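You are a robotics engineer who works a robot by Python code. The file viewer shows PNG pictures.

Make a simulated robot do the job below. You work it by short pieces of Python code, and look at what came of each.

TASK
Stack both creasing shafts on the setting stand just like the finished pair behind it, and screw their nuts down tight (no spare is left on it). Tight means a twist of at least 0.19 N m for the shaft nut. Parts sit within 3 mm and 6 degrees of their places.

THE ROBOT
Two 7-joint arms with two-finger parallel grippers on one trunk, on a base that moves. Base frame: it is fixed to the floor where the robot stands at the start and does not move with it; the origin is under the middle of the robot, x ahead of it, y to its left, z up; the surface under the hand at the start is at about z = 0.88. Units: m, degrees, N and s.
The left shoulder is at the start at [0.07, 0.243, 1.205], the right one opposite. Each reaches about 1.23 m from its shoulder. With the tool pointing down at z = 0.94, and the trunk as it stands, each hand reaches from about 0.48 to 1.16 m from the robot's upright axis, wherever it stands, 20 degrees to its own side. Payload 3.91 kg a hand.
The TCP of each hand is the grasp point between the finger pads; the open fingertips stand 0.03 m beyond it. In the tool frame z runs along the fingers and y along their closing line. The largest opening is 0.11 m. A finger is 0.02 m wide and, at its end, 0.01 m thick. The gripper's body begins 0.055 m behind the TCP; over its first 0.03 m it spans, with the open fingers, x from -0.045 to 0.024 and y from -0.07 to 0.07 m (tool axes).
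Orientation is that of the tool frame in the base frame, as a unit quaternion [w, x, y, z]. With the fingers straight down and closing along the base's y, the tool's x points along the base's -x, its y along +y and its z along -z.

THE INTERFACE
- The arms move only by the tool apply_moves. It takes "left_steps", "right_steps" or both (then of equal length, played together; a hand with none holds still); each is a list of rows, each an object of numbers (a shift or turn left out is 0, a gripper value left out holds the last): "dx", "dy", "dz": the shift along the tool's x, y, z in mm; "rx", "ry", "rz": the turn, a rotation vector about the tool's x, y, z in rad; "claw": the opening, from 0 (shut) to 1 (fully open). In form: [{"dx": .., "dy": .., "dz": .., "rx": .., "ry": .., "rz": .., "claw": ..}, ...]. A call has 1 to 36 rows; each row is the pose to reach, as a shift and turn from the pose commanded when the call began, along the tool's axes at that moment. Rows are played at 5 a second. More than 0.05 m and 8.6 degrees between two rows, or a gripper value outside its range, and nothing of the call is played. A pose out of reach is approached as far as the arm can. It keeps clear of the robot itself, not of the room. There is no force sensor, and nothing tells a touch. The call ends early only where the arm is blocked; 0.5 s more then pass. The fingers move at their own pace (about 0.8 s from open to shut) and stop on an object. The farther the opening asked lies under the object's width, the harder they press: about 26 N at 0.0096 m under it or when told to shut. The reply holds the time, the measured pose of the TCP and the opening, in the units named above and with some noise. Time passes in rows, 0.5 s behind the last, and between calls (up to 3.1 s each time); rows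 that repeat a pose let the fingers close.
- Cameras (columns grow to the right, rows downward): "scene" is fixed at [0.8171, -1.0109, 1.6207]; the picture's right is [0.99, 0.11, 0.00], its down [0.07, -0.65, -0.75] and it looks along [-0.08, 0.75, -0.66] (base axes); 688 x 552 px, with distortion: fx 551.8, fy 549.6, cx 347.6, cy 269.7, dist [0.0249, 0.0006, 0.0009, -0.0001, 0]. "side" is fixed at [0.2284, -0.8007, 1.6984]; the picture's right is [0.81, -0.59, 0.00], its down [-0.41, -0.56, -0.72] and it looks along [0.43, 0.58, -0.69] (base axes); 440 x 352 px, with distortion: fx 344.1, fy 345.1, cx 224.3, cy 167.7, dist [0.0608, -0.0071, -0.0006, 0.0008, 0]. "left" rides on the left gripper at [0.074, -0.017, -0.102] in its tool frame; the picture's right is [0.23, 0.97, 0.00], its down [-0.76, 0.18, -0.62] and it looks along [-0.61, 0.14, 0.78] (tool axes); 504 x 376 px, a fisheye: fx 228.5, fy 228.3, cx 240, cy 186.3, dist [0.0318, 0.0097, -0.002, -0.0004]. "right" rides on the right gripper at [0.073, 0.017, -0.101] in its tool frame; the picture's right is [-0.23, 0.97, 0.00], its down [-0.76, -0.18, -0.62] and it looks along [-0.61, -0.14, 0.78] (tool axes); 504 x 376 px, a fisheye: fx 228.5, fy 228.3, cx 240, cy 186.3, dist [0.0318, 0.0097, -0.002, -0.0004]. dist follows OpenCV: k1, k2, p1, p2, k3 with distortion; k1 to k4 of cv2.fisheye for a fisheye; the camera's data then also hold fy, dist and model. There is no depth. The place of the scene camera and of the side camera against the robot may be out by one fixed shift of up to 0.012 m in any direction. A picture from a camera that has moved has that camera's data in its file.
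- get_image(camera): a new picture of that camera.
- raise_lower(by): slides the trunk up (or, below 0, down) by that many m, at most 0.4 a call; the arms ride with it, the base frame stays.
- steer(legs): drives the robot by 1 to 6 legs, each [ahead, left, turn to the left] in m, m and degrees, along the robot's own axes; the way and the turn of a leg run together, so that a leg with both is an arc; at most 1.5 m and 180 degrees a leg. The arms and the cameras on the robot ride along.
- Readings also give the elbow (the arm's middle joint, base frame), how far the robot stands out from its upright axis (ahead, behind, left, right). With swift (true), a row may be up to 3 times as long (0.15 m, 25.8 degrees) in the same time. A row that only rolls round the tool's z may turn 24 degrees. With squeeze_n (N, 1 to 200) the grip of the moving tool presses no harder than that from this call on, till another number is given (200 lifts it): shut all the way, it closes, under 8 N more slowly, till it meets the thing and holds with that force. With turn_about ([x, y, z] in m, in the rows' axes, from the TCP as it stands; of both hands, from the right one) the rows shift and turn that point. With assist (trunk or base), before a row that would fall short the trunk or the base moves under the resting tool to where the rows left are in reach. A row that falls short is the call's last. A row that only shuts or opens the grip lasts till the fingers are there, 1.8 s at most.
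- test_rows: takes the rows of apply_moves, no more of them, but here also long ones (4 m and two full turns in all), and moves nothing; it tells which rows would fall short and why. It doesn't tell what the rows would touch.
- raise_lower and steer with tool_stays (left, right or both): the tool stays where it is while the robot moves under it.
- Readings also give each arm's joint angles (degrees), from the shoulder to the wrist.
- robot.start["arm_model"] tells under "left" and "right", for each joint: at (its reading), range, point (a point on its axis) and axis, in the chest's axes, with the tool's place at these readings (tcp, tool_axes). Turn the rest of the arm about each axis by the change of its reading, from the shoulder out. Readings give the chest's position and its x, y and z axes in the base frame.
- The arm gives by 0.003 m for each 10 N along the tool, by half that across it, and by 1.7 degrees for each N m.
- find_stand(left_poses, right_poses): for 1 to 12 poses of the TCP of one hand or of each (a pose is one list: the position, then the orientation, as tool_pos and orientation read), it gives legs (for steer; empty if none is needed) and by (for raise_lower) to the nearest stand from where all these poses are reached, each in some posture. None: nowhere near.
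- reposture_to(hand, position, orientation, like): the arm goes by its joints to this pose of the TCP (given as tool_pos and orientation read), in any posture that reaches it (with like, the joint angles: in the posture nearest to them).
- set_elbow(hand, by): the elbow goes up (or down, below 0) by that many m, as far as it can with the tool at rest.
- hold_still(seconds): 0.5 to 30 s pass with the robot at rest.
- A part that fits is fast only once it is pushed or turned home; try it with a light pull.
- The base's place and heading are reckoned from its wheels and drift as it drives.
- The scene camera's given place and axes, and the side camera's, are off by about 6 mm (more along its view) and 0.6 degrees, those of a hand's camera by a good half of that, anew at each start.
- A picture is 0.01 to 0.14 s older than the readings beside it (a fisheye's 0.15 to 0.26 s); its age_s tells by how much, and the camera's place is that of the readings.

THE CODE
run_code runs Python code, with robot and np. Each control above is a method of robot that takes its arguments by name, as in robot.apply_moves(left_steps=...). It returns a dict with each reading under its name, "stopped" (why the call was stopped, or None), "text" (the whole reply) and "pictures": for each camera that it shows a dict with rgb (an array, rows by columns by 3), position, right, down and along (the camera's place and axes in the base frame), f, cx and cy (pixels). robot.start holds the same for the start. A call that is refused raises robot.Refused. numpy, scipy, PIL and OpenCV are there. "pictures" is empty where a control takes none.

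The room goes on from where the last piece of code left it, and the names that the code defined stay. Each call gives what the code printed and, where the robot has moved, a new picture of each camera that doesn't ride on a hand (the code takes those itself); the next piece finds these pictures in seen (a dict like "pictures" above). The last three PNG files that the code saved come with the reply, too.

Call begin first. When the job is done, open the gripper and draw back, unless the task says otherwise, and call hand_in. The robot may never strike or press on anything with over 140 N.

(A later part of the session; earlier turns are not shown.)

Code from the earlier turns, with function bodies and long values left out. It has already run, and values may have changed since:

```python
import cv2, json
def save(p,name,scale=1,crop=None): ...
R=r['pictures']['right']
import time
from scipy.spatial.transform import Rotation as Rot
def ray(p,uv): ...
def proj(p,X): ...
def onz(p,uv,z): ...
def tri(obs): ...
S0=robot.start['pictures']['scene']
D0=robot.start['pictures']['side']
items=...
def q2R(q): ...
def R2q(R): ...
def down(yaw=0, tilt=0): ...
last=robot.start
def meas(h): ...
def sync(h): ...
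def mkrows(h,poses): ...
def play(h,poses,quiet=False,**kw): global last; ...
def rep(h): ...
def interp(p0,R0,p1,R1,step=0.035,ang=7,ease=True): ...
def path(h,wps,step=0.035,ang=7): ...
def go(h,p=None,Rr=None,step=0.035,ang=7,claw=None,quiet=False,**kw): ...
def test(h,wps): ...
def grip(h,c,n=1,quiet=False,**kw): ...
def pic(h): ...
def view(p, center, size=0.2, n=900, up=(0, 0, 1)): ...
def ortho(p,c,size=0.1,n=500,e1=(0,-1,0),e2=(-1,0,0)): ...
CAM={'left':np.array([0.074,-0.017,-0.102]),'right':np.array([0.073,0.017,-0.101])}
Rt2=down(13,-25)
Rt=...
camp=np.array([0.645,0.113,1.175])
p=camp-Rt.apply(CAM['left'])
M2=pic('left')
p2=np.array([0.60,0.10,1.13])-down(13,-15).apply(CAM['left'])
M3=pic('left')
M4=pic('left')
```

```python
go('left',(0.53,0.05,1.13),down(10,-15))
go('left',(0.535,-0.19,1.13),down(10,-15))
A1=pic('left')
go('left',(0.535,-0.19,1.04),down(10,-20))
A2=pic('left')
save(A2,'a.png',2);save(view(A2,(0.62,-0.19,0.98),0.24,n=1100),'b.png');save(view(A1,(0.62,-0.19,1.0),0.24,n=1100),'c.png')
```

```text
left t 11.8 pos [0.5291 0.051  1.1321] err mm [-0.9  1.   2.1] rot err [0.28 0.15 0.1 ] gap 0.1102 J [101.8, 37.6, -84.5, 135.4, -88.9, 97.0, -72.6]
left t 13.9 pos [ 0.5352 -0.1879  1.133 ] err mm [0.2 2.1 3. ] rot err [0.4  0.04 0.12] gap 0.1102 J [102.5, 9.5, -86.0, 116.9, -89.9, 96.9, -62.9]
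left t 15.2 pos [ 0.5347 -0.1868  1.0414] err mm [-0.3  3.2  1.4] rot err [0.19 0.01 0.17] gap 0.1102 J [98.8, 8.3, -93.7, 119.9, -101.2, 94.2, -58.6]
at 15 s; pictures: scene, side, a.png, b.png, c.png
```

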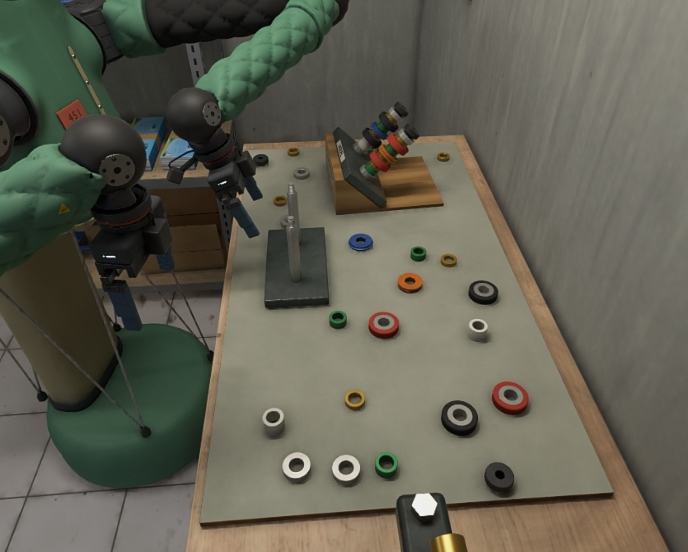

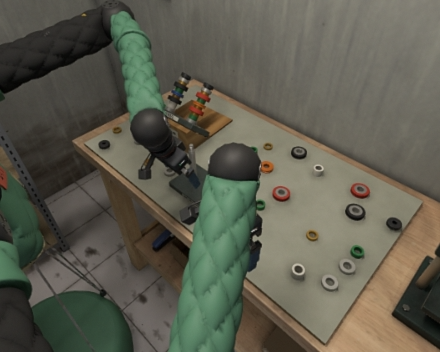

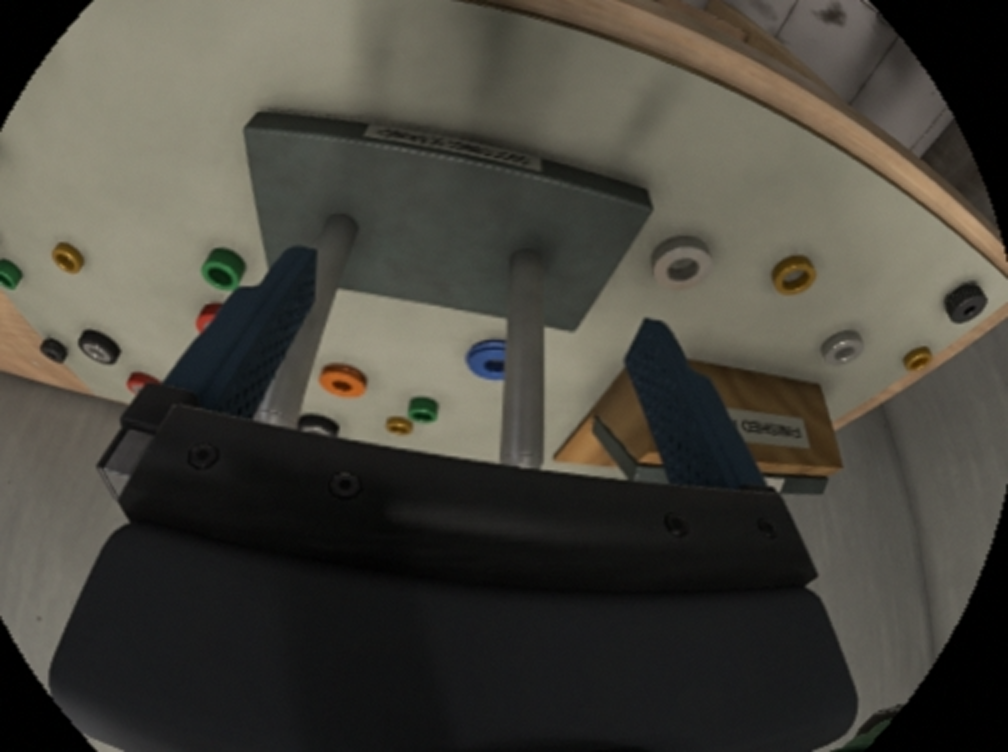

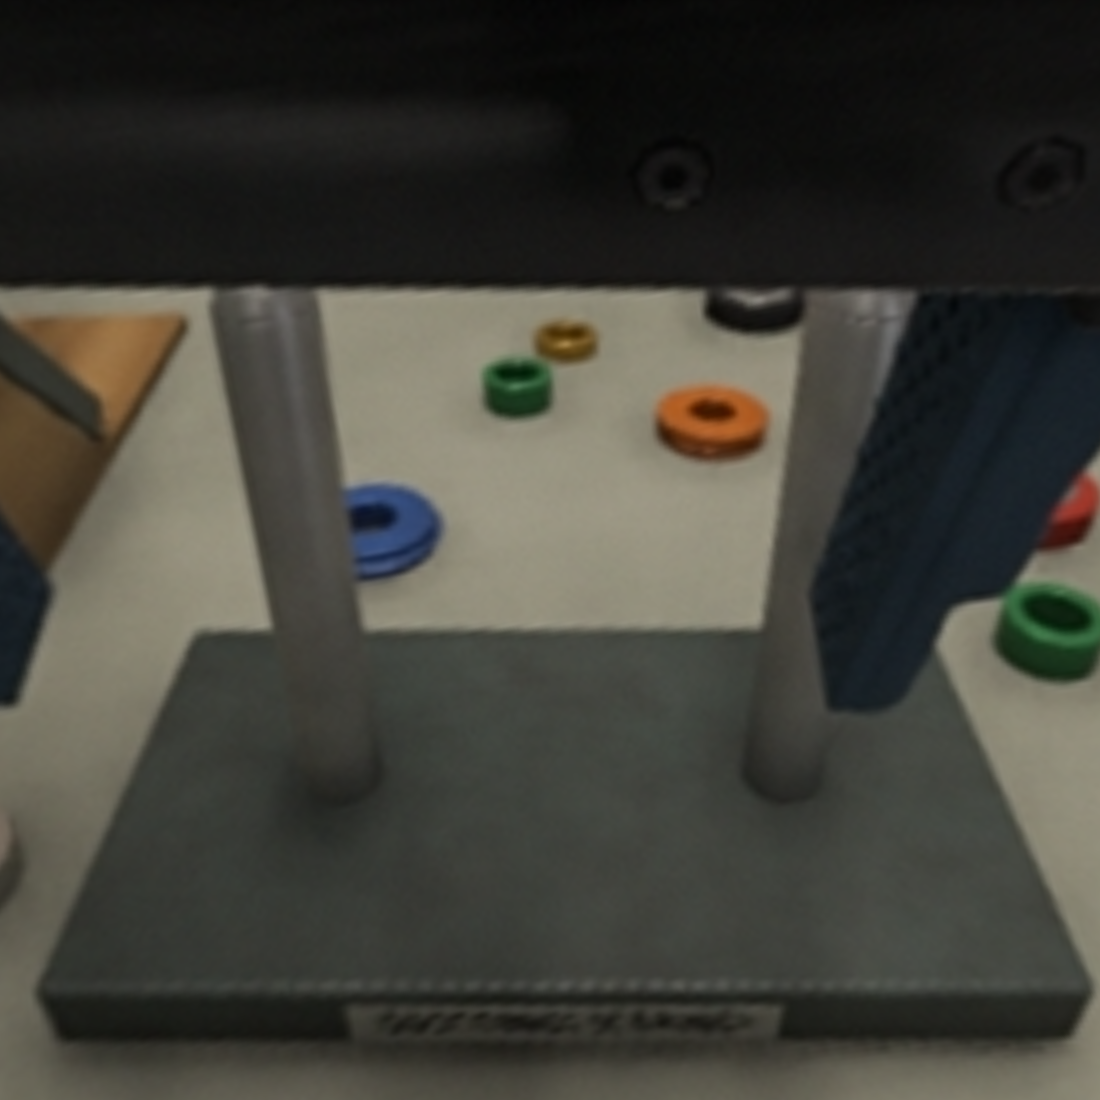

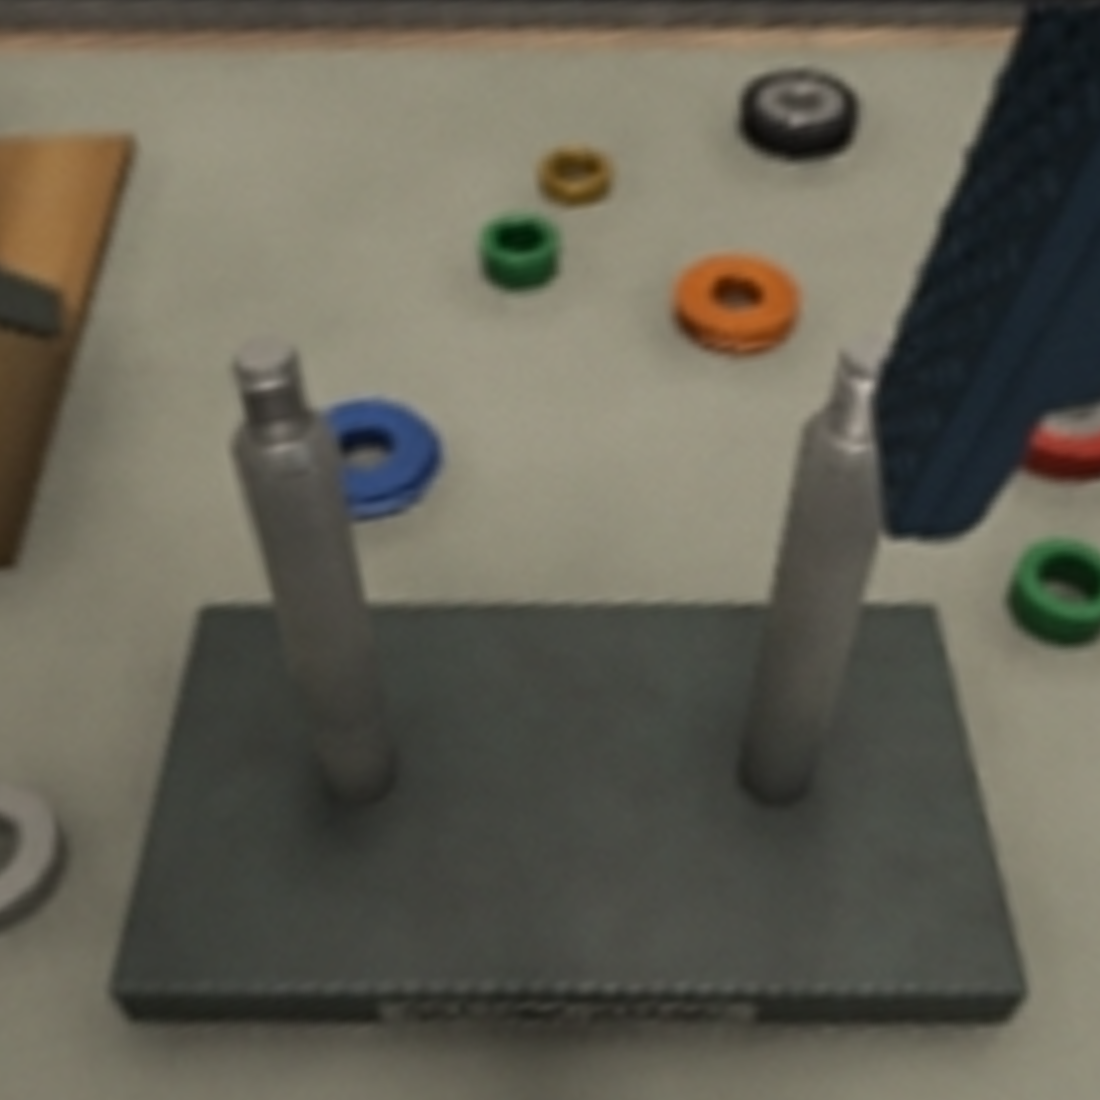

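```python
def hold(s=0.5,h=None):
    global last
    last=robot.hold_still(seconds=s)
    if h: rep(h)
go('left',(0.535,-0.19,1.14),down(10,0))
for i in range(4): hold(0.5,'left')
print(last['text'])
for y in (-90,90):
    test('left',[((0.80,-0.18,1.14),down(0)),((0.80,-0.18,1.14),down(y))])
for k in ['nutB','red2','blk1','blk2','w2','g3']:
    P=onz(S0,items[k],0.9);P[2]=0.92
    print(k);test('right',[(P+[0,0,0.2],down(0)),(P,down(0))])
```

```text
left t 16.6 pos [ 0.5352 -0.1883  1.1412] err mm [0.2 1.7 1.2] rot err [-0.01  0.11 -0.02] gap 0.1102 J [98.2, 10.9, -81.6, 112.7, -79.1, 95.8, -67.0]
left t 17.1 pos [ 0.5354 -0.1886  1.1417] err mm [0.4 1.4 1.7] rot err [-0.01  0.11 -0.02] gap 0.1102 J [98.3, 10.9, -81.6, 112.7, -79.1, 95.8, -67.0]
left t 17.6 pos [ 0.5354 -0.1887  1.1416] err mm [0.4 1.3 1.6] rot err [-0.01  0.11 -0.02] gap 0.1102 J [98.3, 10.9, -81.6, 112.7, -79.1, 95.8, -67.0]
left t 18.1 pos [ 0.5354 -0.1887  1.1416] err mm [0.4 1.3 1.6] rot err [-0.01  0.11 -0.02] gap 0.1102 J [98.3, 10.9, -81.6, 112.7, -79.1, 95.8, -67.0]
left t 18.6 pos [ 0.5354 -0.1887  1.1416] err mm [0.4 1.3 1.6] rot err [-0.01  0.11 -0.02] gap 0.1102 J [98.3, 10.9, -81.6, 112.7, -79.1, 95.8, -67.0]
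time: 18.6
left_tool_pos: [0.5354, -0.1887, 1.1416]
left_orientation: [-0.001, -0.087, 0.996, 0.0]
left_finger_gap: 0.1102
left_joint angles: [98.3, 10.9, -81.6, 112.7, -79.1, 95.8, -67.0]
left_elbow: [0.601, 0.3072, 1.2759]
right_tool_pos: [0.4827, -0.4953, 1.1231]
right_orientation: [-0.001, 0.001, 1.0, 0.0]
right_finger_gap: 0.11
right_joint angles: [0.3, 83.3, 20.4, 132.5, 98.9, -109.7, 42.9]
right_elbow: [0.1088, -0.7802, 1.1462]
trunk travel left (down, up): [-0.641, 0.299]
robot x, y, heading: [0.0012, 0.001, 0.1]
stands out: [0.69, 0.27, 0.38, 0.876]
chest position: [0.0094, -0.0056, 1.1952]
chest axes: [[1.0, 0.0, -0.0074], [0.0, 1.0, 0.0047], [0.0074, -0.0047, 1.0]]
left hand would fall short: row 2 (row 2: joint 7 at its end (1 is at the shoulder); short by 0.0 m and 25.0 degrees; another posture of the arm reaches the last pose; with assist the robot looks for a place from which the rows are in reach)
every row is in reach
nutB
right hand would fall short: row 2 (row 2: joint 1, 2 at its end (1 is at the shoulder); short by 0.08 m and 0.0 degrees; another posture of the arm reaches the last pose; with assist the robot looks for a place from which the rows are in reach)
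red2
right hand would fall short: row 1, 2 (row 1: joint 1, 2 at its end (1 is at the shoulder); short by 0.007 m and 0.0 degrees; another posture of the arm reaches the last pose; with assist the robot looks for a place from which the rows are in reach)
blk1
right hand would fall short: row 1, 2 (row 1: joint 1, 2 at its end (1 is at the shoulder); short by 0.062 m and 0.0 degrees; another posture of the arm reaches the last pose; with assist the robot looks for a place from which the rows are in reach)
blk2
every row is in reach
w2
every row is in reach
g3
every row is in reach
at 19 s; pictures: scene, side
```

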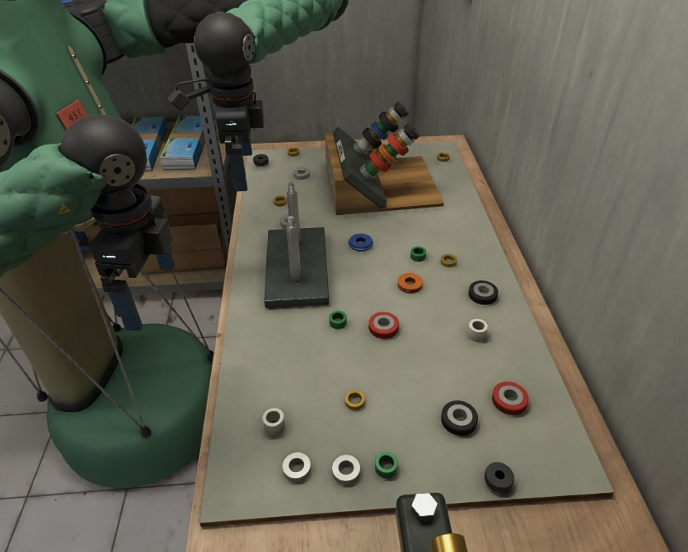

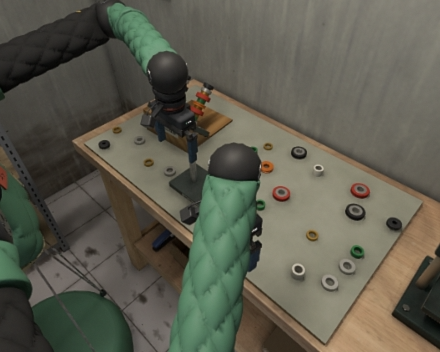

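```python
def shot(h):
    hold(0.5)
    r=robot.get_image(camera=h);p=r['pictures'][h]
    p['hand']=h;p['tcp']=np.array(last[h+'_tool_pos']);p['J']=last[h+'_joint angles'];p['gap']=last[h+'_finger_gap']
    return p
CL=[]
go('left',(0.60,-0.19,1.14),down(10));CL.append(shot('left'))
go('left',(0.80,-0.19,1.14),down(-40));CL.append(shot('left'))
for P,y,t in [((0.81,-0.19,1.02),-45,0),((0.82,-0.19,1.02),0,0),((0.82,-0.19,1.02),0,20),((0.83,-0.2,1.02),45,-20),((0.82,-0.21,1.02),90,0),((0.82,-0.21,1.02),90,20),((0.82,-0.2,1.02),135,0),((0.80,-0.2,1.04),175,-10)]:
    t_=robot.test_rows(left_steps=mkrows('left',[(P,down(y,t))]))
    if 'every row' not in t_['text']: print(y,t,t_['text']);continue
    go('left',P,down(y,t));CL.append(shot('left'));print(last['left_elbow'])
def sheet(ims,cols=3):
    h,w=ims[0].shape[:2];rows=(len(ims)+cols-1)//cols
    o=np.zeros((rows*h,cols*w,3),np.uint8)
    for i,a in enumerate(ims): o[i//cols*h:i//cols*h+h,i%cols*w:i%cols*w+w]=a
    return o
save(sheet([p['rgb'] for p in CL]),'a.png')
```

```text
left t 19.7 pos [ 0.6017 -0.1891  1.139 ] err mm [ 1.7  0.9 -1. ] rot err [-0.02  0.23 -0.02] gap 0.1102 J [97.4, 11.4, -82.3, 105.9, -80.8, 96.6, -74.4]
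left t 22.5 pos [ 0.8013 -0.19    1.1413] err mm [1.3 0.  1.3] rot err [0.   0.   0.01] gap 0.1102 J [96.3, 7.3, -82.6, 79.1, -85.7, 98.7, -147.5]
left t 24.5 pos [ 0.8126 -0.1895  1.0209] err mm [2.6 0.5 0.9] rot err [ 0.02 -0.26  0.08] gap 0.1102 J [89.9, 7.8, -86.9, 79.6, -91.1, 92.5, -153.1]
[0.6112, 0.2785, 1.1929]
left t 27.0 pos [ 0.8202 -0.1875  1.0204] err mm [0.2 2.5 0.4] rot err [0.11 0.   0.23] gap 0.1102 J [89.8, 7.5, -86.8, 78.4, -91.3, 92.7, -108.9]
[0.6083, 0.2759, 1.1917]
left t 28.8 pos [ 0.8197 -0.1875  1.0208] err mm [-0.3  2.5  0.8] rot err [ 0.15 -0.19  0.21] gap 0.1102 J [87.1, 3.9, -83.4, 66.8, -77.5, 103.3, -114.5]
[0.6115, 0.2413, 1.17]
left t 31.6 pos [ 0.8305 -0.1984  1.0204] err mm [0.5 1.6 0.4] rot err [ 0.07 -0.06  0.16] gap 0.1102 J [95.1, 3.1, -95.3, 78.6, -101.7, 95.7, -60.1]
[0.6092, 0.2363, 1.2361]
left t 34.2 pos [ 0.8192 -0.2071  1.0201] err mm [-0.8  2.9  0.1] rot err [ 0.32 -0.16  0.  ] gap 0.1102 J [89.2, 5.4, -86.0, 76.5, -92.3, 93.4, -18.9]
[0.6119, 0.2574, 1.1869]
left t 36.1 pos [ 0.8195 -0.2071  1.0205] err mm [-0.5  2.9  0.5] rot err [ 0.13 -0.17 -0.05] gap 0.1102 J [83.2, 11.4, -78.9, 82.5, -91.7, 79.6, -20.4]
[0.6042, 0.3124, 1.1335]
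left t 38.6 pos [ 0.8189 -0.1992  1.0196] err mm [-1.1  0.8 -0.4] rot err [ 0.15  0.06 -0.03] gap 0.1102 J [88.7, 6.3, -85.3, 77.4, -92.7, 93.9, 25.9]
[0.611, 0.2644, 1.1828]
left t 40.9 pos [ 0.8005 -0.1978  1.0414] err mm [0.5 2.2 1.4] rot err [0.26 0.1  0.03] gap 0.1102 J [88.8, 5.3, -83.2, 74.7, -84.3, 100.2, 65.4]
[0.612, 0.2563, 1.1855]
at 41 s; pictures: scene, side, a.png
```

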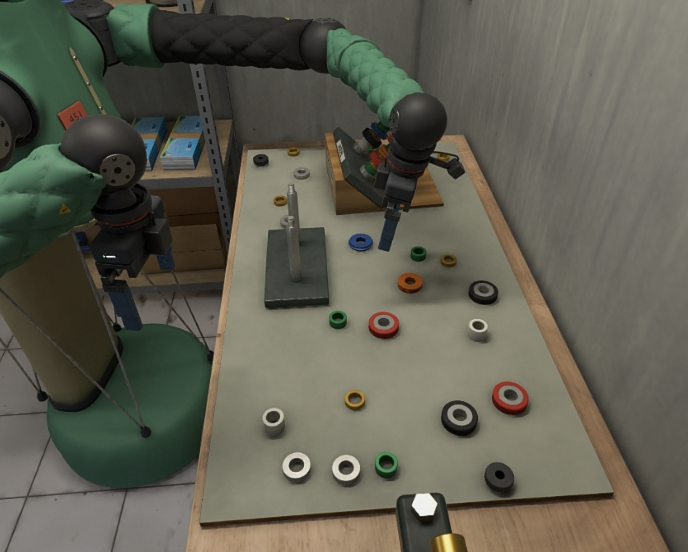

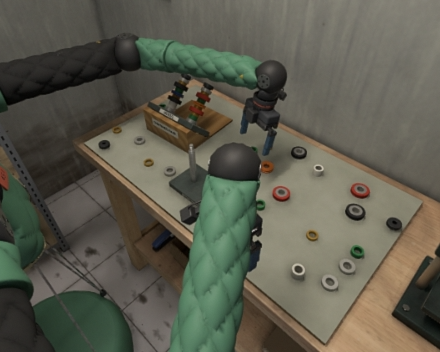

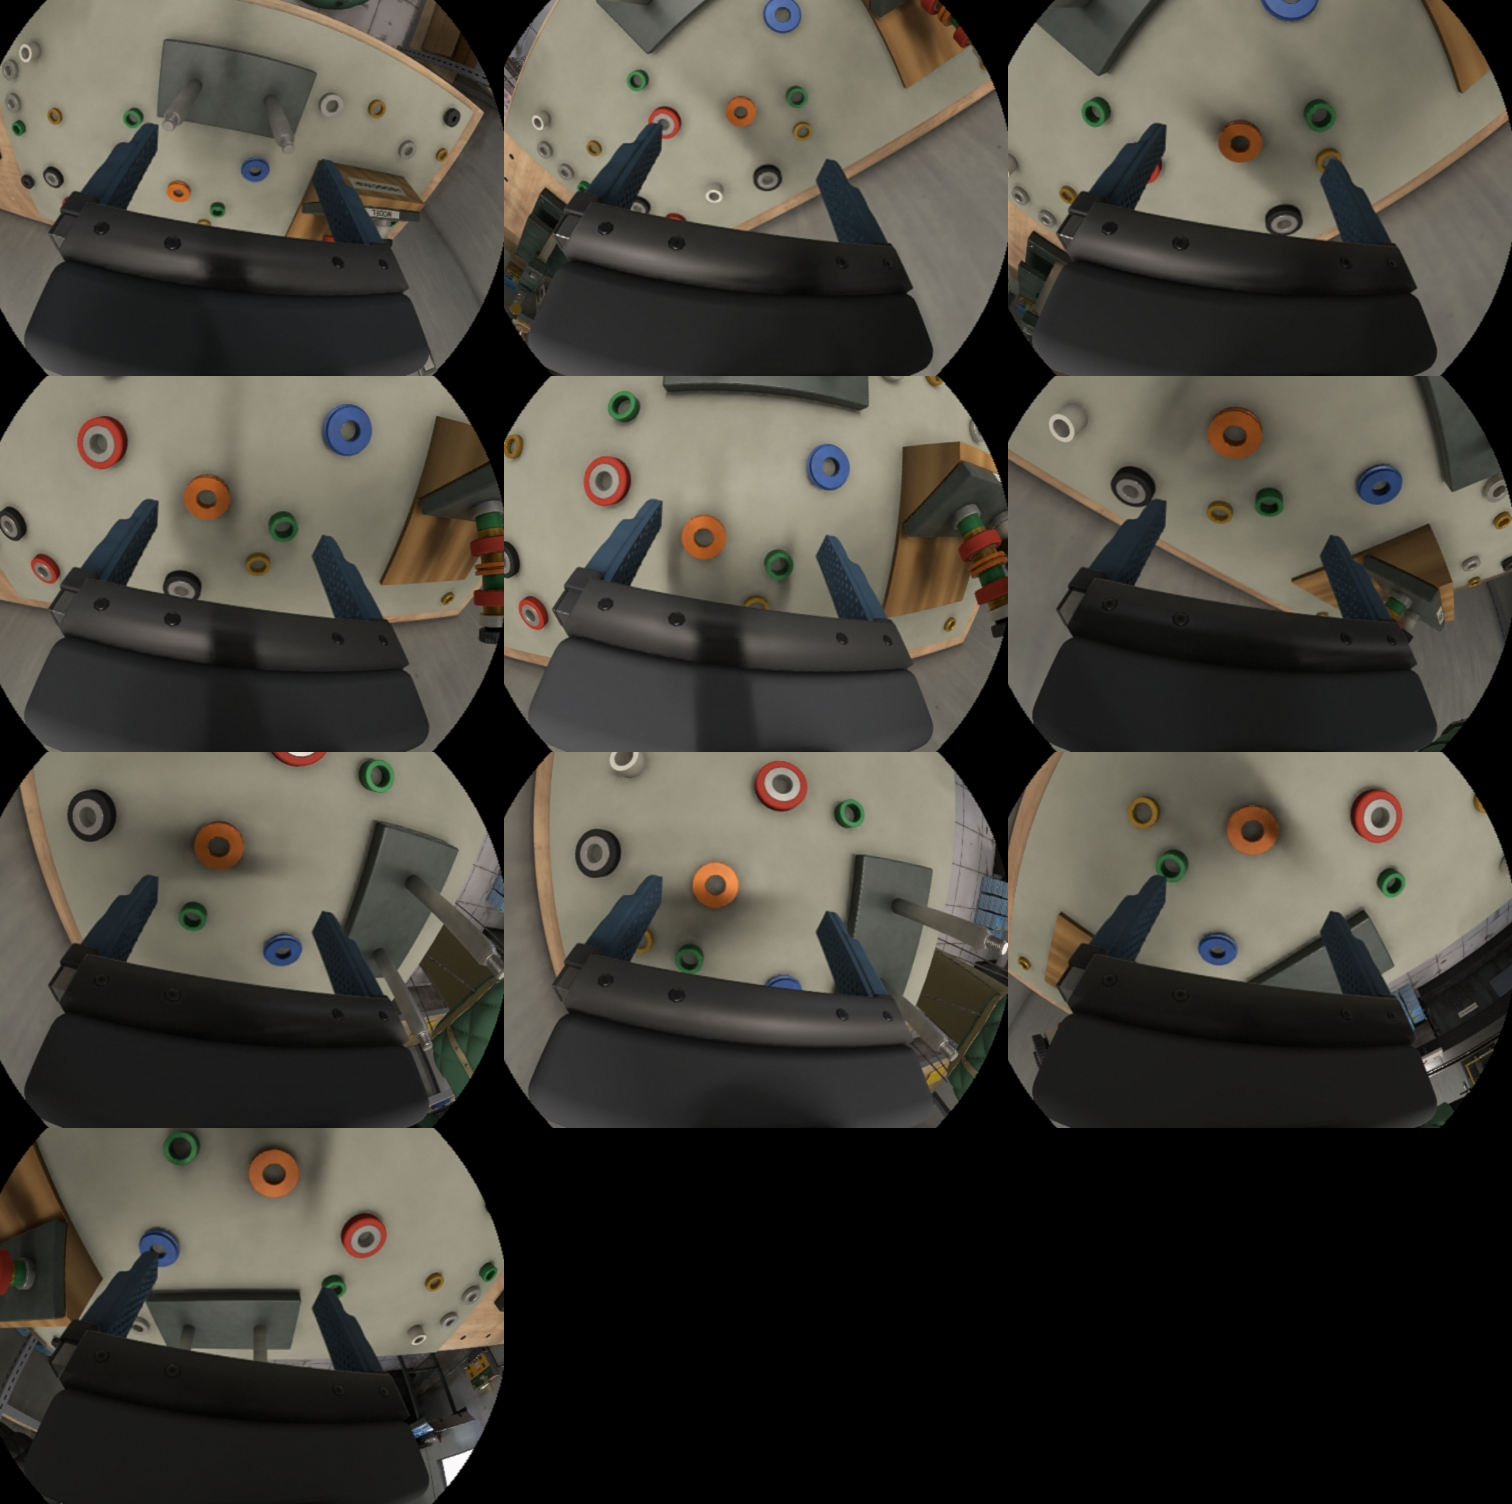

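```python
from scipy.optimize import least_squares
import os
KIND={'y':'yel','g':'steel','w':'white'}
def kind(n):
    for k,v in [('nut','nut'),('blue','blue'),('orange','orange'),('gr','green'),('blk','roll'),('red','roll'),('y','yel'),('g','steel'),('w','white')]:
        if n.startswith(k): return v
DIM={'yel':[0.015,0.0105,0.008],'green':[0.015,0.0105,0.016],'white':[0.015,0.0105,0.024],'steel':[0.019,0.0105,0.012],'roll':[0.025,0.0105,0.014],'blue':[0.023,0.0105,0.012],'orange':[0.022,0.0105,0.012],'nut':[0.018,0.006,0.018]}
ZT=0.885
GM={}
m=np.zeros((376,504),np.uint8)
cv2.fillPoly(m,[np.array([(0,376),(20,330),(45,230),(66,188),(80,188),(115,140),(143,119),(162,120),(162,152),(132,203),(230,222),(330,237),(308,182),(319,155),(336,156),(360,186),(386,240),(395,242),(415,290),(435,350),(504,376)])],1)
yy,xx=np.mgrid[:376,:504]
GM['left']=m>0
def camrays(p):
    key=(p['f'],p['cx'])
    if key not in _RC:
        H,W=p['rgb'].shape[:2];y_,x_=np.mgrid[:H,:W]
        q=dict(p);q['right'],q['down'],q['along']=np.eye(3)
        _RC[key]=ray(q,np.stack([x_.ravel(),y_.ravel()],1)).reshape(H,W,3)
    return _RC[key]
_RC={}
def axes(p): return np.stack([p['right'],p['down'],p['along']])
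def patch(p,c,dim,mask=None,margin=0.006):
    Ro,Ri,h=dim[:3]
    D=camrays(p)@axes(p);o=p['position']
    cc=np.array(c)+[0,0,h/2]-o
    ok=(D@cc)/np.linalg.norm(cc)>np.cos(np.arctan((np.hypot(Ro,h/2)+margin+0.002)/np.linalg.norm(cc)))
    idx=np.argwhere(ok);d=D[ok]
    if len(d)==0: return None
    rt,rb,rm,_,_=radial(o,d,c,h)
    k=rm<Ro+margin
    idx=idx[k];d=d[k];n0=len(idx)
    bad=p['rgb'][idx[:,0],idx[:,1]].sum(1)<6
    if mask is not None: bad|=mask[idx[:,0],idx[:,1]]
    edge=(idx[:,0]==0).sum()+(idx[:,1]==0).sum()+(idx[:,1]==503).sum()
    idx=idx[~bad];d=d[~bad]
    return dict(o=o,d=d,idx=idx,I=p['rgb'][idx[:,0],idx[:,1]].astype(float),frac=len(idx)/max(n0,1),edge=edge,px=np.linalg.norm(cc)/p['f'])
def radial(o,d,c,h):
    s=d[:,:2]/d[:,2:3]
    pb=o[:2]+s*(c[2]-o[2])-c[:2]; pt=pb+s*h
    t=np.clip(-(pb*s).sum(1)/((s*s).sum(1)+1e-12),0,h); pm=pb+s*t[:,None]
    return np.hypot(*pt.T),np.hypot(*pb.T),np.hypot(*pm.T),pt,pb
def sig(x): return 0.5*(1+np.tanh(x))
def render(P,c,dim,hub=None):
    Ro,Ri,h=dim[:3];c=np.asarray(c)
    rt,rb,rm,pt,pb=radial(P['o'],P['d'],c,h);w=P['px']*0.9
    sil=sig((Ro-rm)/w);topo=sig((Ro-rt)/w);topi=sig((Ri-rt)/w);fl=sig((Ri-np.maximum(rt,rb))/w)
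    u,v=(pt/Ro).T;a,b=(pb/np.maximum(rb,1e-4)[:,None]).T;one=np.ones_like(u)
    top=topo-topi;side=sil-topo;wall=topi-fl;bg=1-sil
    ao=np.exp(-np.clip(rb-Ro,0,1)/0.004)
    B=[top,top*u,top*v,side,side*a,side*b,side*(a*a-b*b),side*a*b,wall,wall*u,wall*v,fl,bg,bg*u,bg*v,bg*ao]
    if hub: hb=sig((hub-rt)/w)-topi;B+=[hb,hb*u,hb*v]
    B=np.stack(B,1)
    co=np.linalg.solve(B.T@B+1e-2*np.eye(B.shape[1]),B.T@P['I'])
    return B@co
def fit1(p,name,c,mask=None,search=0.008,dim=None,minfrac=0.93):
    dim=dim or DIM[kind(name)];hub=0.017 if kind(name)=='roll' else None
    c=np.array(c,float)
    if search:
        P=patch(p,c,dim,mask,0.004+search)
        if P is None or len(P['I'])<60: return None
        g=np.arange(-search,search+1e-6,0.002);best=min((np.square(render(P,c+[a,b,0],dim,hub)-P['I']).mean(),a,b) for a in g for b in g)
        c=c+[best[1],best[2],0]
    for it in range(2):
        P=patch(p,c,dim,mask,0.005)
        if P is None or len(P['I'])<60: return None
        r=least_squares(lambda x:(render(P,c+[x[0]*1e-3,x[1]*1e-3,0],dim,hub)-P['I']).ravel(),[0.01,0.01],diff_step=None,x_scale=1,max_nfev=15)
        c=c+[r.x[0]*1e-3,r.x[1]*1e-3,0]
    if P['frac']<minfrac or P['edge']>4: return None
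    return dict(c=c,rms=np.sqrt(np.mean(r.fun**2)),uv=proj(p,c+[0,0,dim[2]/2]),px=P['px'],P=P)
POS={}
for k,v in items.items():
    POS[k]=onz(S0,v,ZT+DIM[kind(k)][2]+0.004);POS[k][2]=ZT
# first guess of the scene camera's offset from a few triangulated rings
for n,o in [('orange',[(CL[3],(206,122)),(CL[6],(219,95)),(CL[9],(274,45))]),('blue',[(CL[3],(348,54)),(CL[6],(283,201)),(CL[8],(209,197))]),('red1',[(CL[3],(100,67)),(CL[7],(278,33)),(CL[9],(366,109))])]:
    X,e=tri(o);print(n,X,e,onz(S0,items[n],X[2]))
print(os.cpu_count())
```

```text
orange [ 0.8434 -0.2181  0.9012] [array([0.4, 0.1]), array([-0.1, -0.2]), array([0.2, 0.3])] [ 0.8493 -0.2143  0.9012]
blue [ 0.7364 -0.0988  0.8959] [array([0. , 0.1]), array([-0.7, -1.8]), array([-0.3,  1.9])] [ 0.7408 -0.0935  0.8959]
red1 [ 0.7995 -0.338   0.9023] [array([-0.2, -0.5]), array([-1.1,  0.2]), array([-0. ,  0.5])] [ 0.8061 -0.3298  0.9023]
2
at 41 s; pictures: none, as the robot has not moved
```

```python
t0=time.time()
ZT=0.886
for k,v in items.items():
    POS[k]=onz(S0,v,ZT+DIM[kind(k)][2])+[-0.006,-0.006,0];POS[k][2]=ZT
CORR={'left':np.zeros(6),'right':np.zeros(6)}
def corr(p,x=None):
    if x is None: x=CORR[p['hand']]
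    A=axes(p);q=dict(p)
    q['position']=p['position']+x[:3]@A
    q['right'],q['down'],q['along']=Rot.from_rotvec(x[3:]).as_matrix()@A
    return q
def collect(pics,names,search=0.006,maxpx=0.0016):
    obs=[]
    for i,p in enumerate(pics):
        q=corr(p)
        for n in names:
            if np.linalg.norm(POS[n]-q['position'])/q['f']>maxpx: continue
            uv=proj(q,POS[n])
            if not(5<uv[0]<499 and 5<uv[1]<260): continue
            if GM[p['hand']][int(uv[1]),int(uv[0])]: continue
            f=fit1(q,n,POS[n],GM[p['hand']],search)
            if f: obs.append((p,n,f['uv'],f['rms'],f))
    return obs
def BA(obs,hands,prior=1.0):
    names=sorted({o[1] for o in obs})
    x0=np.concatenate([CORR[h] for h in hands]+[POS[n]+[0,0,DIM[kind(n)][2]/2] for n in names]);k=6*len(hands)
    def f(x):
        r=[]
        for p,n,uv,*_ in obs:
            cx=x[6*hands.index(p['hand']):][:6] if p['hand'] in hands else CORR[p['hand']]
            r.append((proj(corr(p,cx),x[k+3*names.index(n):][:3])-uv)/0.3)
        r.append(x[:k]/np.tile([.004]*3+[.007]*3,len(hands))*prior)
        r.append((x[k:]-x0[k:])/0.02)
        return np.concatenate(r)
    r=least_squares(f,x0,loss='soft_l1',x_scale=1e-3)
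    sd=np.sqrt(np.diag(np.linalg.inv(r.jac.T@r.jac)))
    for i,h in enumerate(hands): CORR[h]=r.x[6*i:6*i+6];print(h,'mm',CORR[h][:3]*1e3,'deg',np.degrees(CORR[h][3:]),'sd',sd[6*i:6*i+3]*1e3)
    res=r.fun[:2*len(obs)].reshape(-1,2)*0.3
    for i,n in enumerate(names):
        X=r.x[k+3*i:][:3];sel=[j for j,o in enumerate(obs) if o[1]==n]
        print(n,X,'zb %.4f'%(X[2]-DIM[kind(n)][2]/2),len(sel),'rms px %.2f'%np.sqrt((res[sel]**2).mean()))
        if len(sel)>=2: POS[n][:2]=X[:2]
    return res
names=['orange','blue','red1','gr1','gr2','y4','blk1']
obsL=collect(CL,names);print(len(obsL),time.time()-t0)
res=BA(obsL,['left'])
for i,p in enumerate(CL): print(i,[(o[1],tuple(np.round(res[j],1).tolist())) for j,o in enumerate(obsL) if o[0] is p])
```

```text
34 2.811396360397339
left mm [-0.476  -0.9391 -1.654 ] deg [ 0.3138 -0.0475 -0.3055] sd [0.6951 0.9581 1.1686]
blk1 [ 0.9927 -0.234   0.8893] zb 0.8823 3 rms px 0.87
blue [ 0.7361 -0.0985  0.8957] zb 0.8897 5 rms px 0.46
gr1 [ 0.859  -0.1295  0.8985] zb 0.8905 5 rms px 0.29
gr2 [ 0.7156 -0.334   0.8985] zb 0.8905 5 rms px 0.42
orange [ 0.8437 -0.2191  0.8973] zb 0.8913 8 rms px 0.52
red1 [ 0.7989 -0.3386  0.8982] zb 0.8912 5 rms px 0.59
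y4 [ 0.923  -0.1408  0.8933] zb 0.8893 3 rms px 0.35
0 []
1 []
2 [('orange', (0.4, -0.2)), ('gr1', (0.2, -0.1)), ('gr2', (-0.1, -0.0))]
3 [('orange', (-0.6, -0.2)), ('blue', (-0.5, -0.5)), ('red1', (-0.9, -0.1)), ('gr1', (-0.7, 0.1)), ('y4', (-0.4, -0.2))]
4 [('orange', (0.4, 0.1)), ('blue', (0.5, 0.1)), ('red1', (0.5, -0.1)), ('gr1', (-0.0, 0.3)), ('gr2', (0.3, 0.2))]
5 [('orange', (0.0, 0.4)), ('blue', (-0.3, -0.0)), ('gr1', (0.3, 0.1)), ('y4', (-0.2, -0.2)), ('blk1', (0.2, 0.5))]
6 [('orange', (0.1, -0.2)), ('blue', (-0.1, -0.0)), ('gr1', (0.3, -0.1)), ('gr2', (0.1, -0.4)), ('blk1', (0.3, -2.0))]
7 [('orange', (-0.2, -0.0)), ('red1', (-0.2, -0.1)), ('gr2', (-0.1, -0.1)), ('blk1', (-0.3, 0.0))]
8 [('orange', (0.1, 1.5)), ('blue', (-0.1, 1.1)), ('red1', (-0.2, 1.3)), ('gr2', (-0.1, 1.2)), ('y4', (-0.6, 0.4))]
9 [('orange', (1.0, -0.2)), ('red1', (0.7, -0.1))]
at 41 s; pictures: none, as the robot has not moved
```

```python
ZT=0.8905
for k in POS: POS[k][2]=ZT
def fitdims(obs,n,verbose=True):
    oo=[o for o in obs if o[1]==n and o[4]['px']<0.0013];kd=kind(n);hub=0.017 if kd=='roll' else None
    if not oo: return
    Ps=[o[4]['P'] for o in oo];cs=[o[4]['c'] for o in oo]
    def f(x):
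        dim=x[:3]*1e-3;return np.concatenate([(render(P,c+[x[4+2*i]*1e-3,x[5+2*i]*1e-3,0],dim,x[3]*1e-3 if hub else None)-P['I']).ravel() for i,(P,c) in enumerate(zip(Ps,cs))])
    r=least_squares(f,np.r_[np.array(DIM[kd])*1e3,17,np.full(2*len(oo),0.01)],max_nfev=20)
    if verbose: print(n,len(oo),np.round(r.x[:4],2),'rms %.1f'%np.sqrt(np.mean(r.fun**2)))
    return r.x[:3]*1e-3
obsL=collect(CL,names,0.004)
for n in names:
    d=fitdims(obsL,n)
for p in CL:
    print(axes(p)@(p['tcp']-p['position'])*1e3,p['age_s'])
a=robot.get_image(camera='left')['pictures']['left'];b=robot.get_image(camera='left')['pictures']['left']
print(a['position'],b['position'],CL[-1]['position'],a['along'],b['along'])
```

```text
orange 8 [     23.87      10.68      10.31 1294451.19] rms 7.2
blue 3 [  24.03   10.35   10.32 7253.78] rms 9.0
red1 5 [27.3  10.75 13.57 18.89] rms 7.0
gr1 5 [  15.96   10.51   14.7  1233.48] rms 4.7
gr2 5 [15.94 10.58 15.23 46.71] rms 5.9
y4 3 [  15.92   10.62    8.53 2194.46] rms 3.5
blk1 2 [26.92 10.68 14.34 19.24] rms 4.4
[  2.1515  -4.3068 126.4696] 0.209
[  2.0604  -4.6858 126.1371] 0.213
[ -0.3636  -4.56   125.2003] 0.216
[  0.7607  -4.3192 126.4931] 0.203
[  1.2405  -4.1205 127.1546] 0.222
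[  0.9959  -3.9632 127.1843] 0.193
[ -0.2303  -1.849  128.2366] 0.213
[ -0.6235  -1.5839 127.2292] 0.199
[ -0.0407  -1.4836 128.1908] 0.22
[ -0.4331  -2.7232 126.1161] 0.19
[ 0.8925 -0.1894  1.1271] [ 0.8925 -0.1894  1.1271] [ 0.8925 -0.1894  1.1271] [-0.744  -0.0719 -0.6643] [-0.744  -0.0719 -0.6643]
at 41 s; pictures: none, as the robot has not moved
```

```python
DIM.update(yel=[0.016,0.0105,0.008],green=[0.016,0.0105,0.016],white=[0.016,0.0105,0.024],roll=[0.027,0.0105,0.014],blue=[0.024,0.0105,0.011],orange=[0.024,0.0105,0.011],steel=[0.02,0.0105,0.012])
cm=[((0.60,-0.19,1.14),10,0),((0.80,-0.19,1.14),-40,0),((0.81,-0.19,1.02),-45,0),((0.82,-0.19,1.02),0,0),((0.82,-0.19,1.02),0,20),((0.83,-0.2,1.02),45,-20),((0.82,-0.21,1.02),90,0),((0.82,-0.21,1.02),90,20),((0.82,-0.2,1.02),135,0),((0.80,-0.2,1.04),175,-10)]
for p,(P,y,t) in zip(CL,cm):
    Rc=down(y,t)
    camtcp=p['position']-Rc.apply(CAM['left'])
    print(y,t,'reading-cmd',np.round((p['tcp']-P)*1e3,1),'cam-cmd',np.round((camtcp-P)*1e3,1),'reading-cam',np.round((p['tcp']-camtcp)*1e3,1),Rc.inv().apply(p['along']),Rc.inv().apply(p['right']))
for h in ('left','right'):
    p=robot.start['pictures'][h];Rm=q2R(robot.start[h+'_orientation']);print(Rm.inv().apply(p['position']-robot.start[h+'_tool_pos']),Rm.inv().apply(axes(p)))
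r=robot.get_image(camera='left');print(r.keys())
```

```text
10 0 reading-cmd [ 1.1  1.6 -1.4] cam-cmd [ 2.7 -0.6 -1.7] reading-cam [-1.6  2.2  0.3] [-0.6052  0.1434  0.783 ] [ 0.2298  0.9733 -0.0006]
-40 0 reading-cmd [ 1.4 -0.5  0.9] cam-cmd [ 1.3 -2.6  0.4] reading-cam [0.1 2.1 0.5] [-0.6083  0.1389  0.7815] [0.2251 0.9744 0.002 ]
-45 0 reading-cmd [2.7 0.3 0.7] cam-cmd [ 3.7 -0.4 -0.7] reading-cam [-1.   0.7  1.4] [-0.6082  0.1432  0.7808] [0.2293 0.9733 0.0001]
0 0 reading-cmd [0.2 2.7 0.5] cam-cmd [1.  1.3 0.1] reading-cam [-0.8  1.4  0.4] [-0.606   0.1458  0.782 ] [ 0.2315  0.9728 -0.0019]
0 20 reading-cmd [-0.2  2.1  0.5] cam-cmd [-0.3  0.2  0.2] reading-cam [0.1 1.9 0.3] [-0.6093  0.1451  0.7796] [ 0.2307  0.973  -0.0006]
45 -20 reading-cmd [0.8 2.  0.4] cam-cmd [1.5 1.2 0.2] reading-cam [-0.7  0.8  0.2] [-0.6086  0.1402  0.781 ] [0.2263 0.9741 0.0014]
90 0 reading-cmd [-0.6  3.   0.1] cam-cmd [-0.4  0.  -0.8] reading-cam [-0.2  3.   0.9] [-0.611   0.1385  0.7795] [0.2266 0.974  0.0046]
90 20 reading-cmd [-0.3  3.1  0.6] cam-cmd [-0.6  0.5 -0.1] reading-cam [0.3 2.6 0.7] [-0.6077  0.1383  0.782 ] [0.2255 0.9743 0.003 ]
135 0 reading-cmd [-1.   1.1 -0.2] cam-cmd [ 1.9 -0.3 -1.3] reading-cam [-2.9  1.4  1.1] [-0.6093  0.143   0.7799] [0.2286 0.9735 0.0001]
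175 -10 reading-cmd [0.4 2.3 1.3] cam-cmd [ 0.8  1.6 -0.5] reading-cam [-0.4  0.7  1.8] [-0.6084  0.1365  0.7818] [0.2274 0.9737 0.0069]
[ 0.0726 -0.0174 -0.1016] [[ 0.2275  0.9738 -0.0018]
 [-0.762   0.1769 -0.6229]
 [-0.6064  0.1431  0.7823]]
[ 0.0737  0.0167 -0.1004] [[-0.2266  0.9741 -0.0006]
 [-0.7618 -0.1775 -0.6229]
 [-0.6068 -0.1408  0.7823]]
dict_keys(['stopped', 'text', 'taken', 'pictures'])
at 41 s; pictures: none, as the robot has not moved
```

```python
obsL=collect(CL,names,0.004,maxpx=0.0019)
for p,(P,y,t) in zip(CL,cm):
    p['cmdp']=np.array(P);p['cmdR']=down(y,t);p['pos0']=p['position'].copy()
import io,contextlib
for al,be in [(0,0),(0.5,0),(1,0),(0,0.5),(0,1),(0.33,0.33),(0.5,0.5)]:
    for p in CL:
        off=p['cmdR'].apply(CAM['left'])
        p['position']=p['pos0']+al*(p['tcp']+off-p['pos0'])+be*(p['cmdp']+off-p['pos0'])
    with contextlib.redirect_stdout(io.StringIO()): res=BA(obsL,['left'])
    print(al,be,len(res),np.sqrt((res**2).mean()),np.median(abs(res)),CORR['left'][:3]*1e3,np.degrees(CORR['left'][3:]))
for p in CL: p['position']=p['pos0']
```

```text
0 0 38 0.4796005741559141 0.1552488967864889 [-2.1002 -1.5989 -0.3916] [ 0.479  -0.3847 -0.4428]
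0.5 0 38 0.42288682449943854 0.18987819225844763 [-1.5996 -2.0508 -0.006 ] [ 0.4269 -0.3145 -0.3734]
1 0 38 0.5523605357017531 0.26342164459565254 [-0.9371 -2.3639  0.3564] [ 0.3151 -0.2512 -0.2309]
0 0.5 38 0.37797658896437336 0.24309894978269142 [-0.506  -2.5637  0.8051] [ 0.5476 -0.1521 -0.2392]
0 1 38 0.5798543078370985 0.2966122110011469 [ 1.3954 -3.7693  1.5319] [0.5471 0.0919 0.0712]
0.33 0.33 38 0.3967897369903138 0.22241403863642972 [-0.619  -2.5013  0.5261] [ 0.4718 -0.1793 -0.2476]
0.5 0.5 38 0.49144681071130336 0.3069788767618107 [ 0.2406 -3.1223  0.7571] [ 0.4596 -0.0894 -0.0478]
at 41 s; pictures: none, as the robot has not moved
```

```python
with contextlib.redirect_stdout(io.StringIO()): BA(obsL,['left'])
go('left',(0.78,-0.15,1.16),down(90));go('left',(0.70,0.0,1.18),down(10))
save(D0,'a.png',3);save(S0,'b.png',3,(100,0,480,340))
W1=shot('left');print(last['left_elbow'],last['stands out'])
```

```text
left t 45.1 pos [ 0.7787 -0.1469  1.1606] err mm [-1.3  3.1  0.6] rot err [0. 0. 0.] gap 0.1102 J [95.7, 12.1, -80.3, 85.9, -85.6, 100.8, -15.3]
left t 48.9 pos [0.6992 0.0013 1.1806] err mm [-0.8  1.3  0.6] rot err [ 0.02 -0.23  0.21] gap 0.1102 J [99.3, 29.6, -81.4, 105.9, -79.0, 100.1, -91.9]
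[0.5501, 0.4771, 1.2806] [0.751, 0.27, 0.553, 0.874]
at 49 s; pictures: scene, side, a.png, b.png
```

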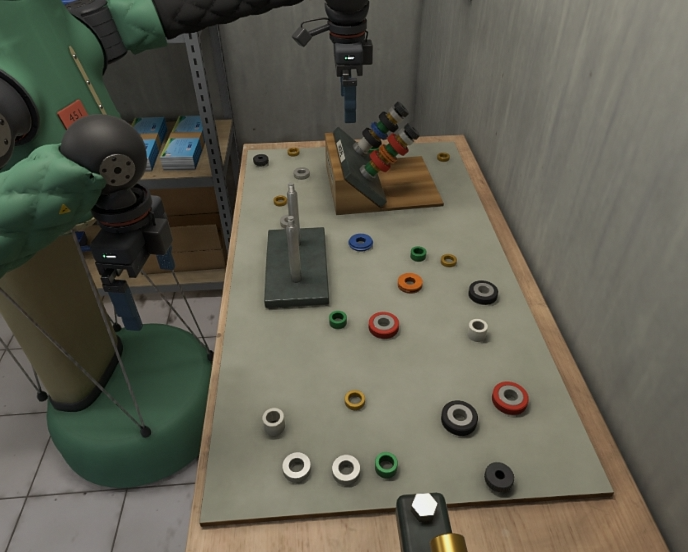

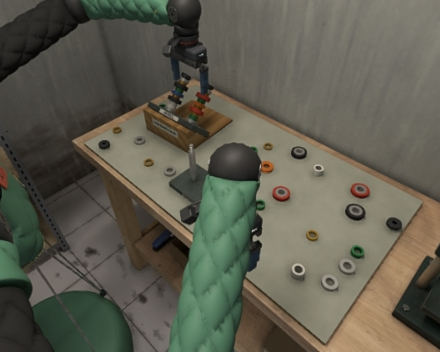

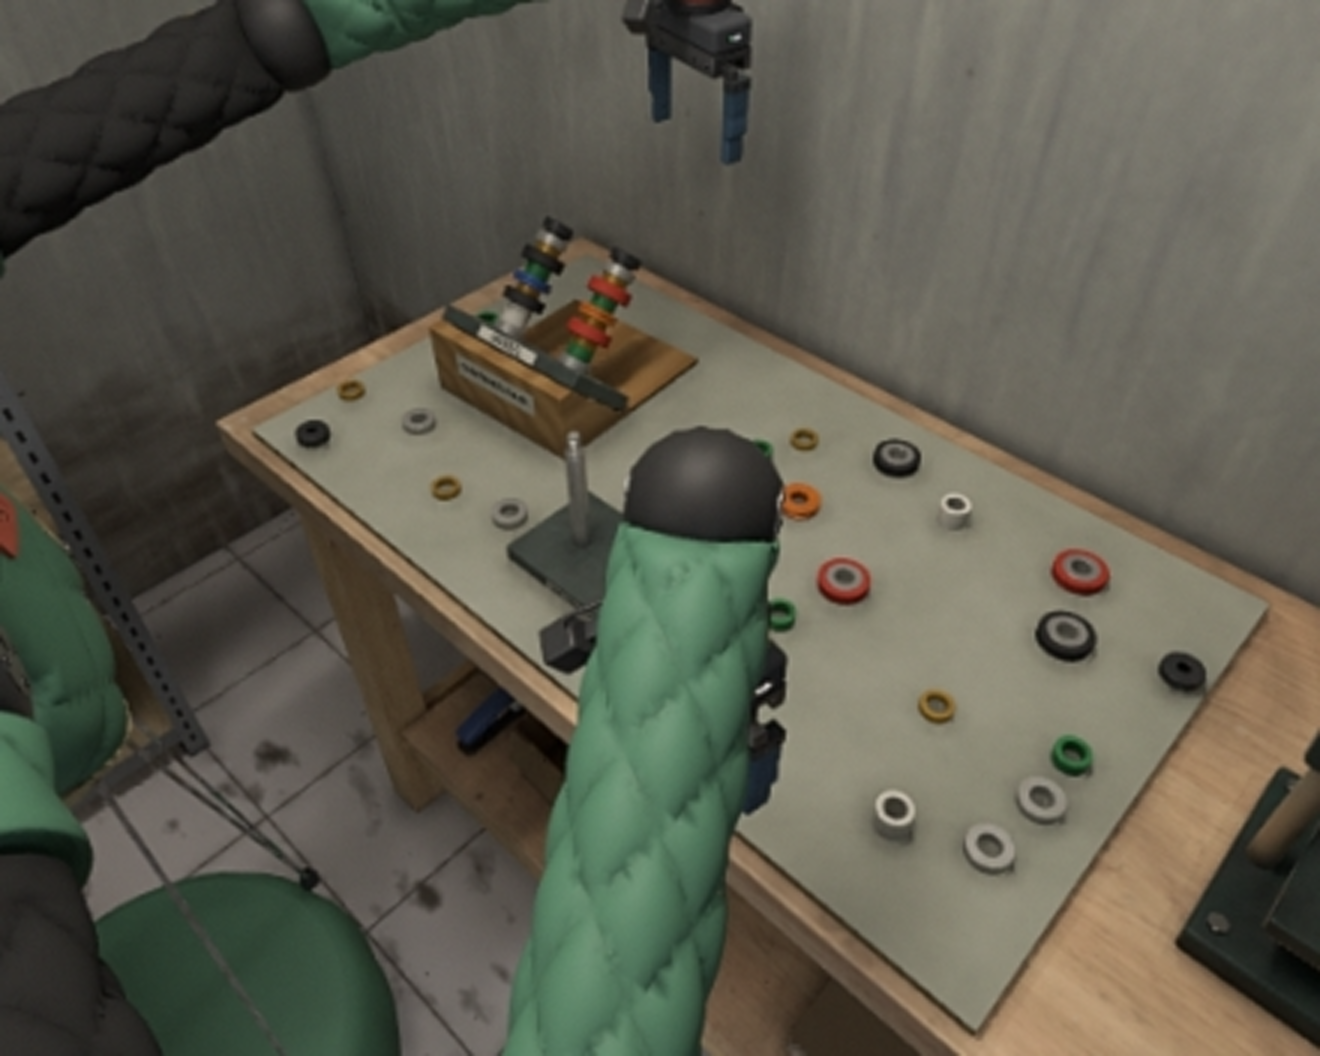

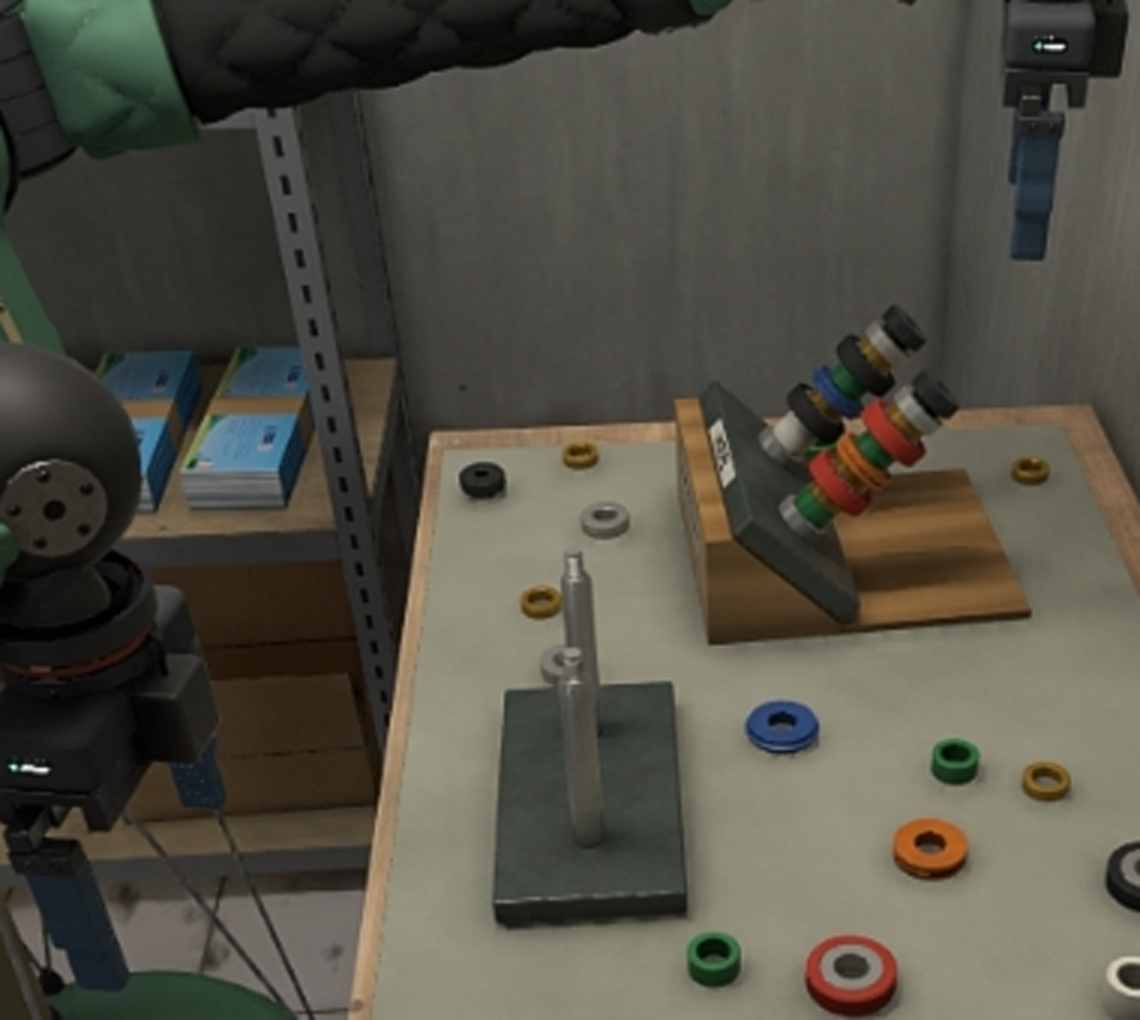

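```python
print('wall foot',onz(D0,(140/3,595/3),0),onz(D0,(290/3,510/3),0))
print('shelf post foot',onz(D0,(198/3,748/3),0))
print('table back edge',onz(D0,(590/3,240/3),0.886),onz(D0,(1319/3,606/3),0.886))
print('press',onz(D0,(1180/3,940/3),0.9),onz(D0,(1285/3,772/3),0.9),onz(S0,(400,497),0.9),onz(S0,(443,494),0.9))
save(S0,'a.png',4,(340,430,560,552))
save(R,'b.png',4,(0,130,250,376))
```

```text
wall foot [0.1819 1.0723 0.    ] [ 0.535  1.137 -0.   ]
shelf post foot [0.1579 0.6188 0.    ]
table back edge [0.9684 0.4264 0.886 ] [ 1.165  -0.6233  0.886 ]
press [ 0.7479 -0.7457  0.9   ] [ 0.9479 -0.7111  0.9   ] [ 0.8471 -0.6472  0.9   ] [ 0.9045 -0.6364  0.9   ]
at 49 s; pictures: a.png, b.png
```

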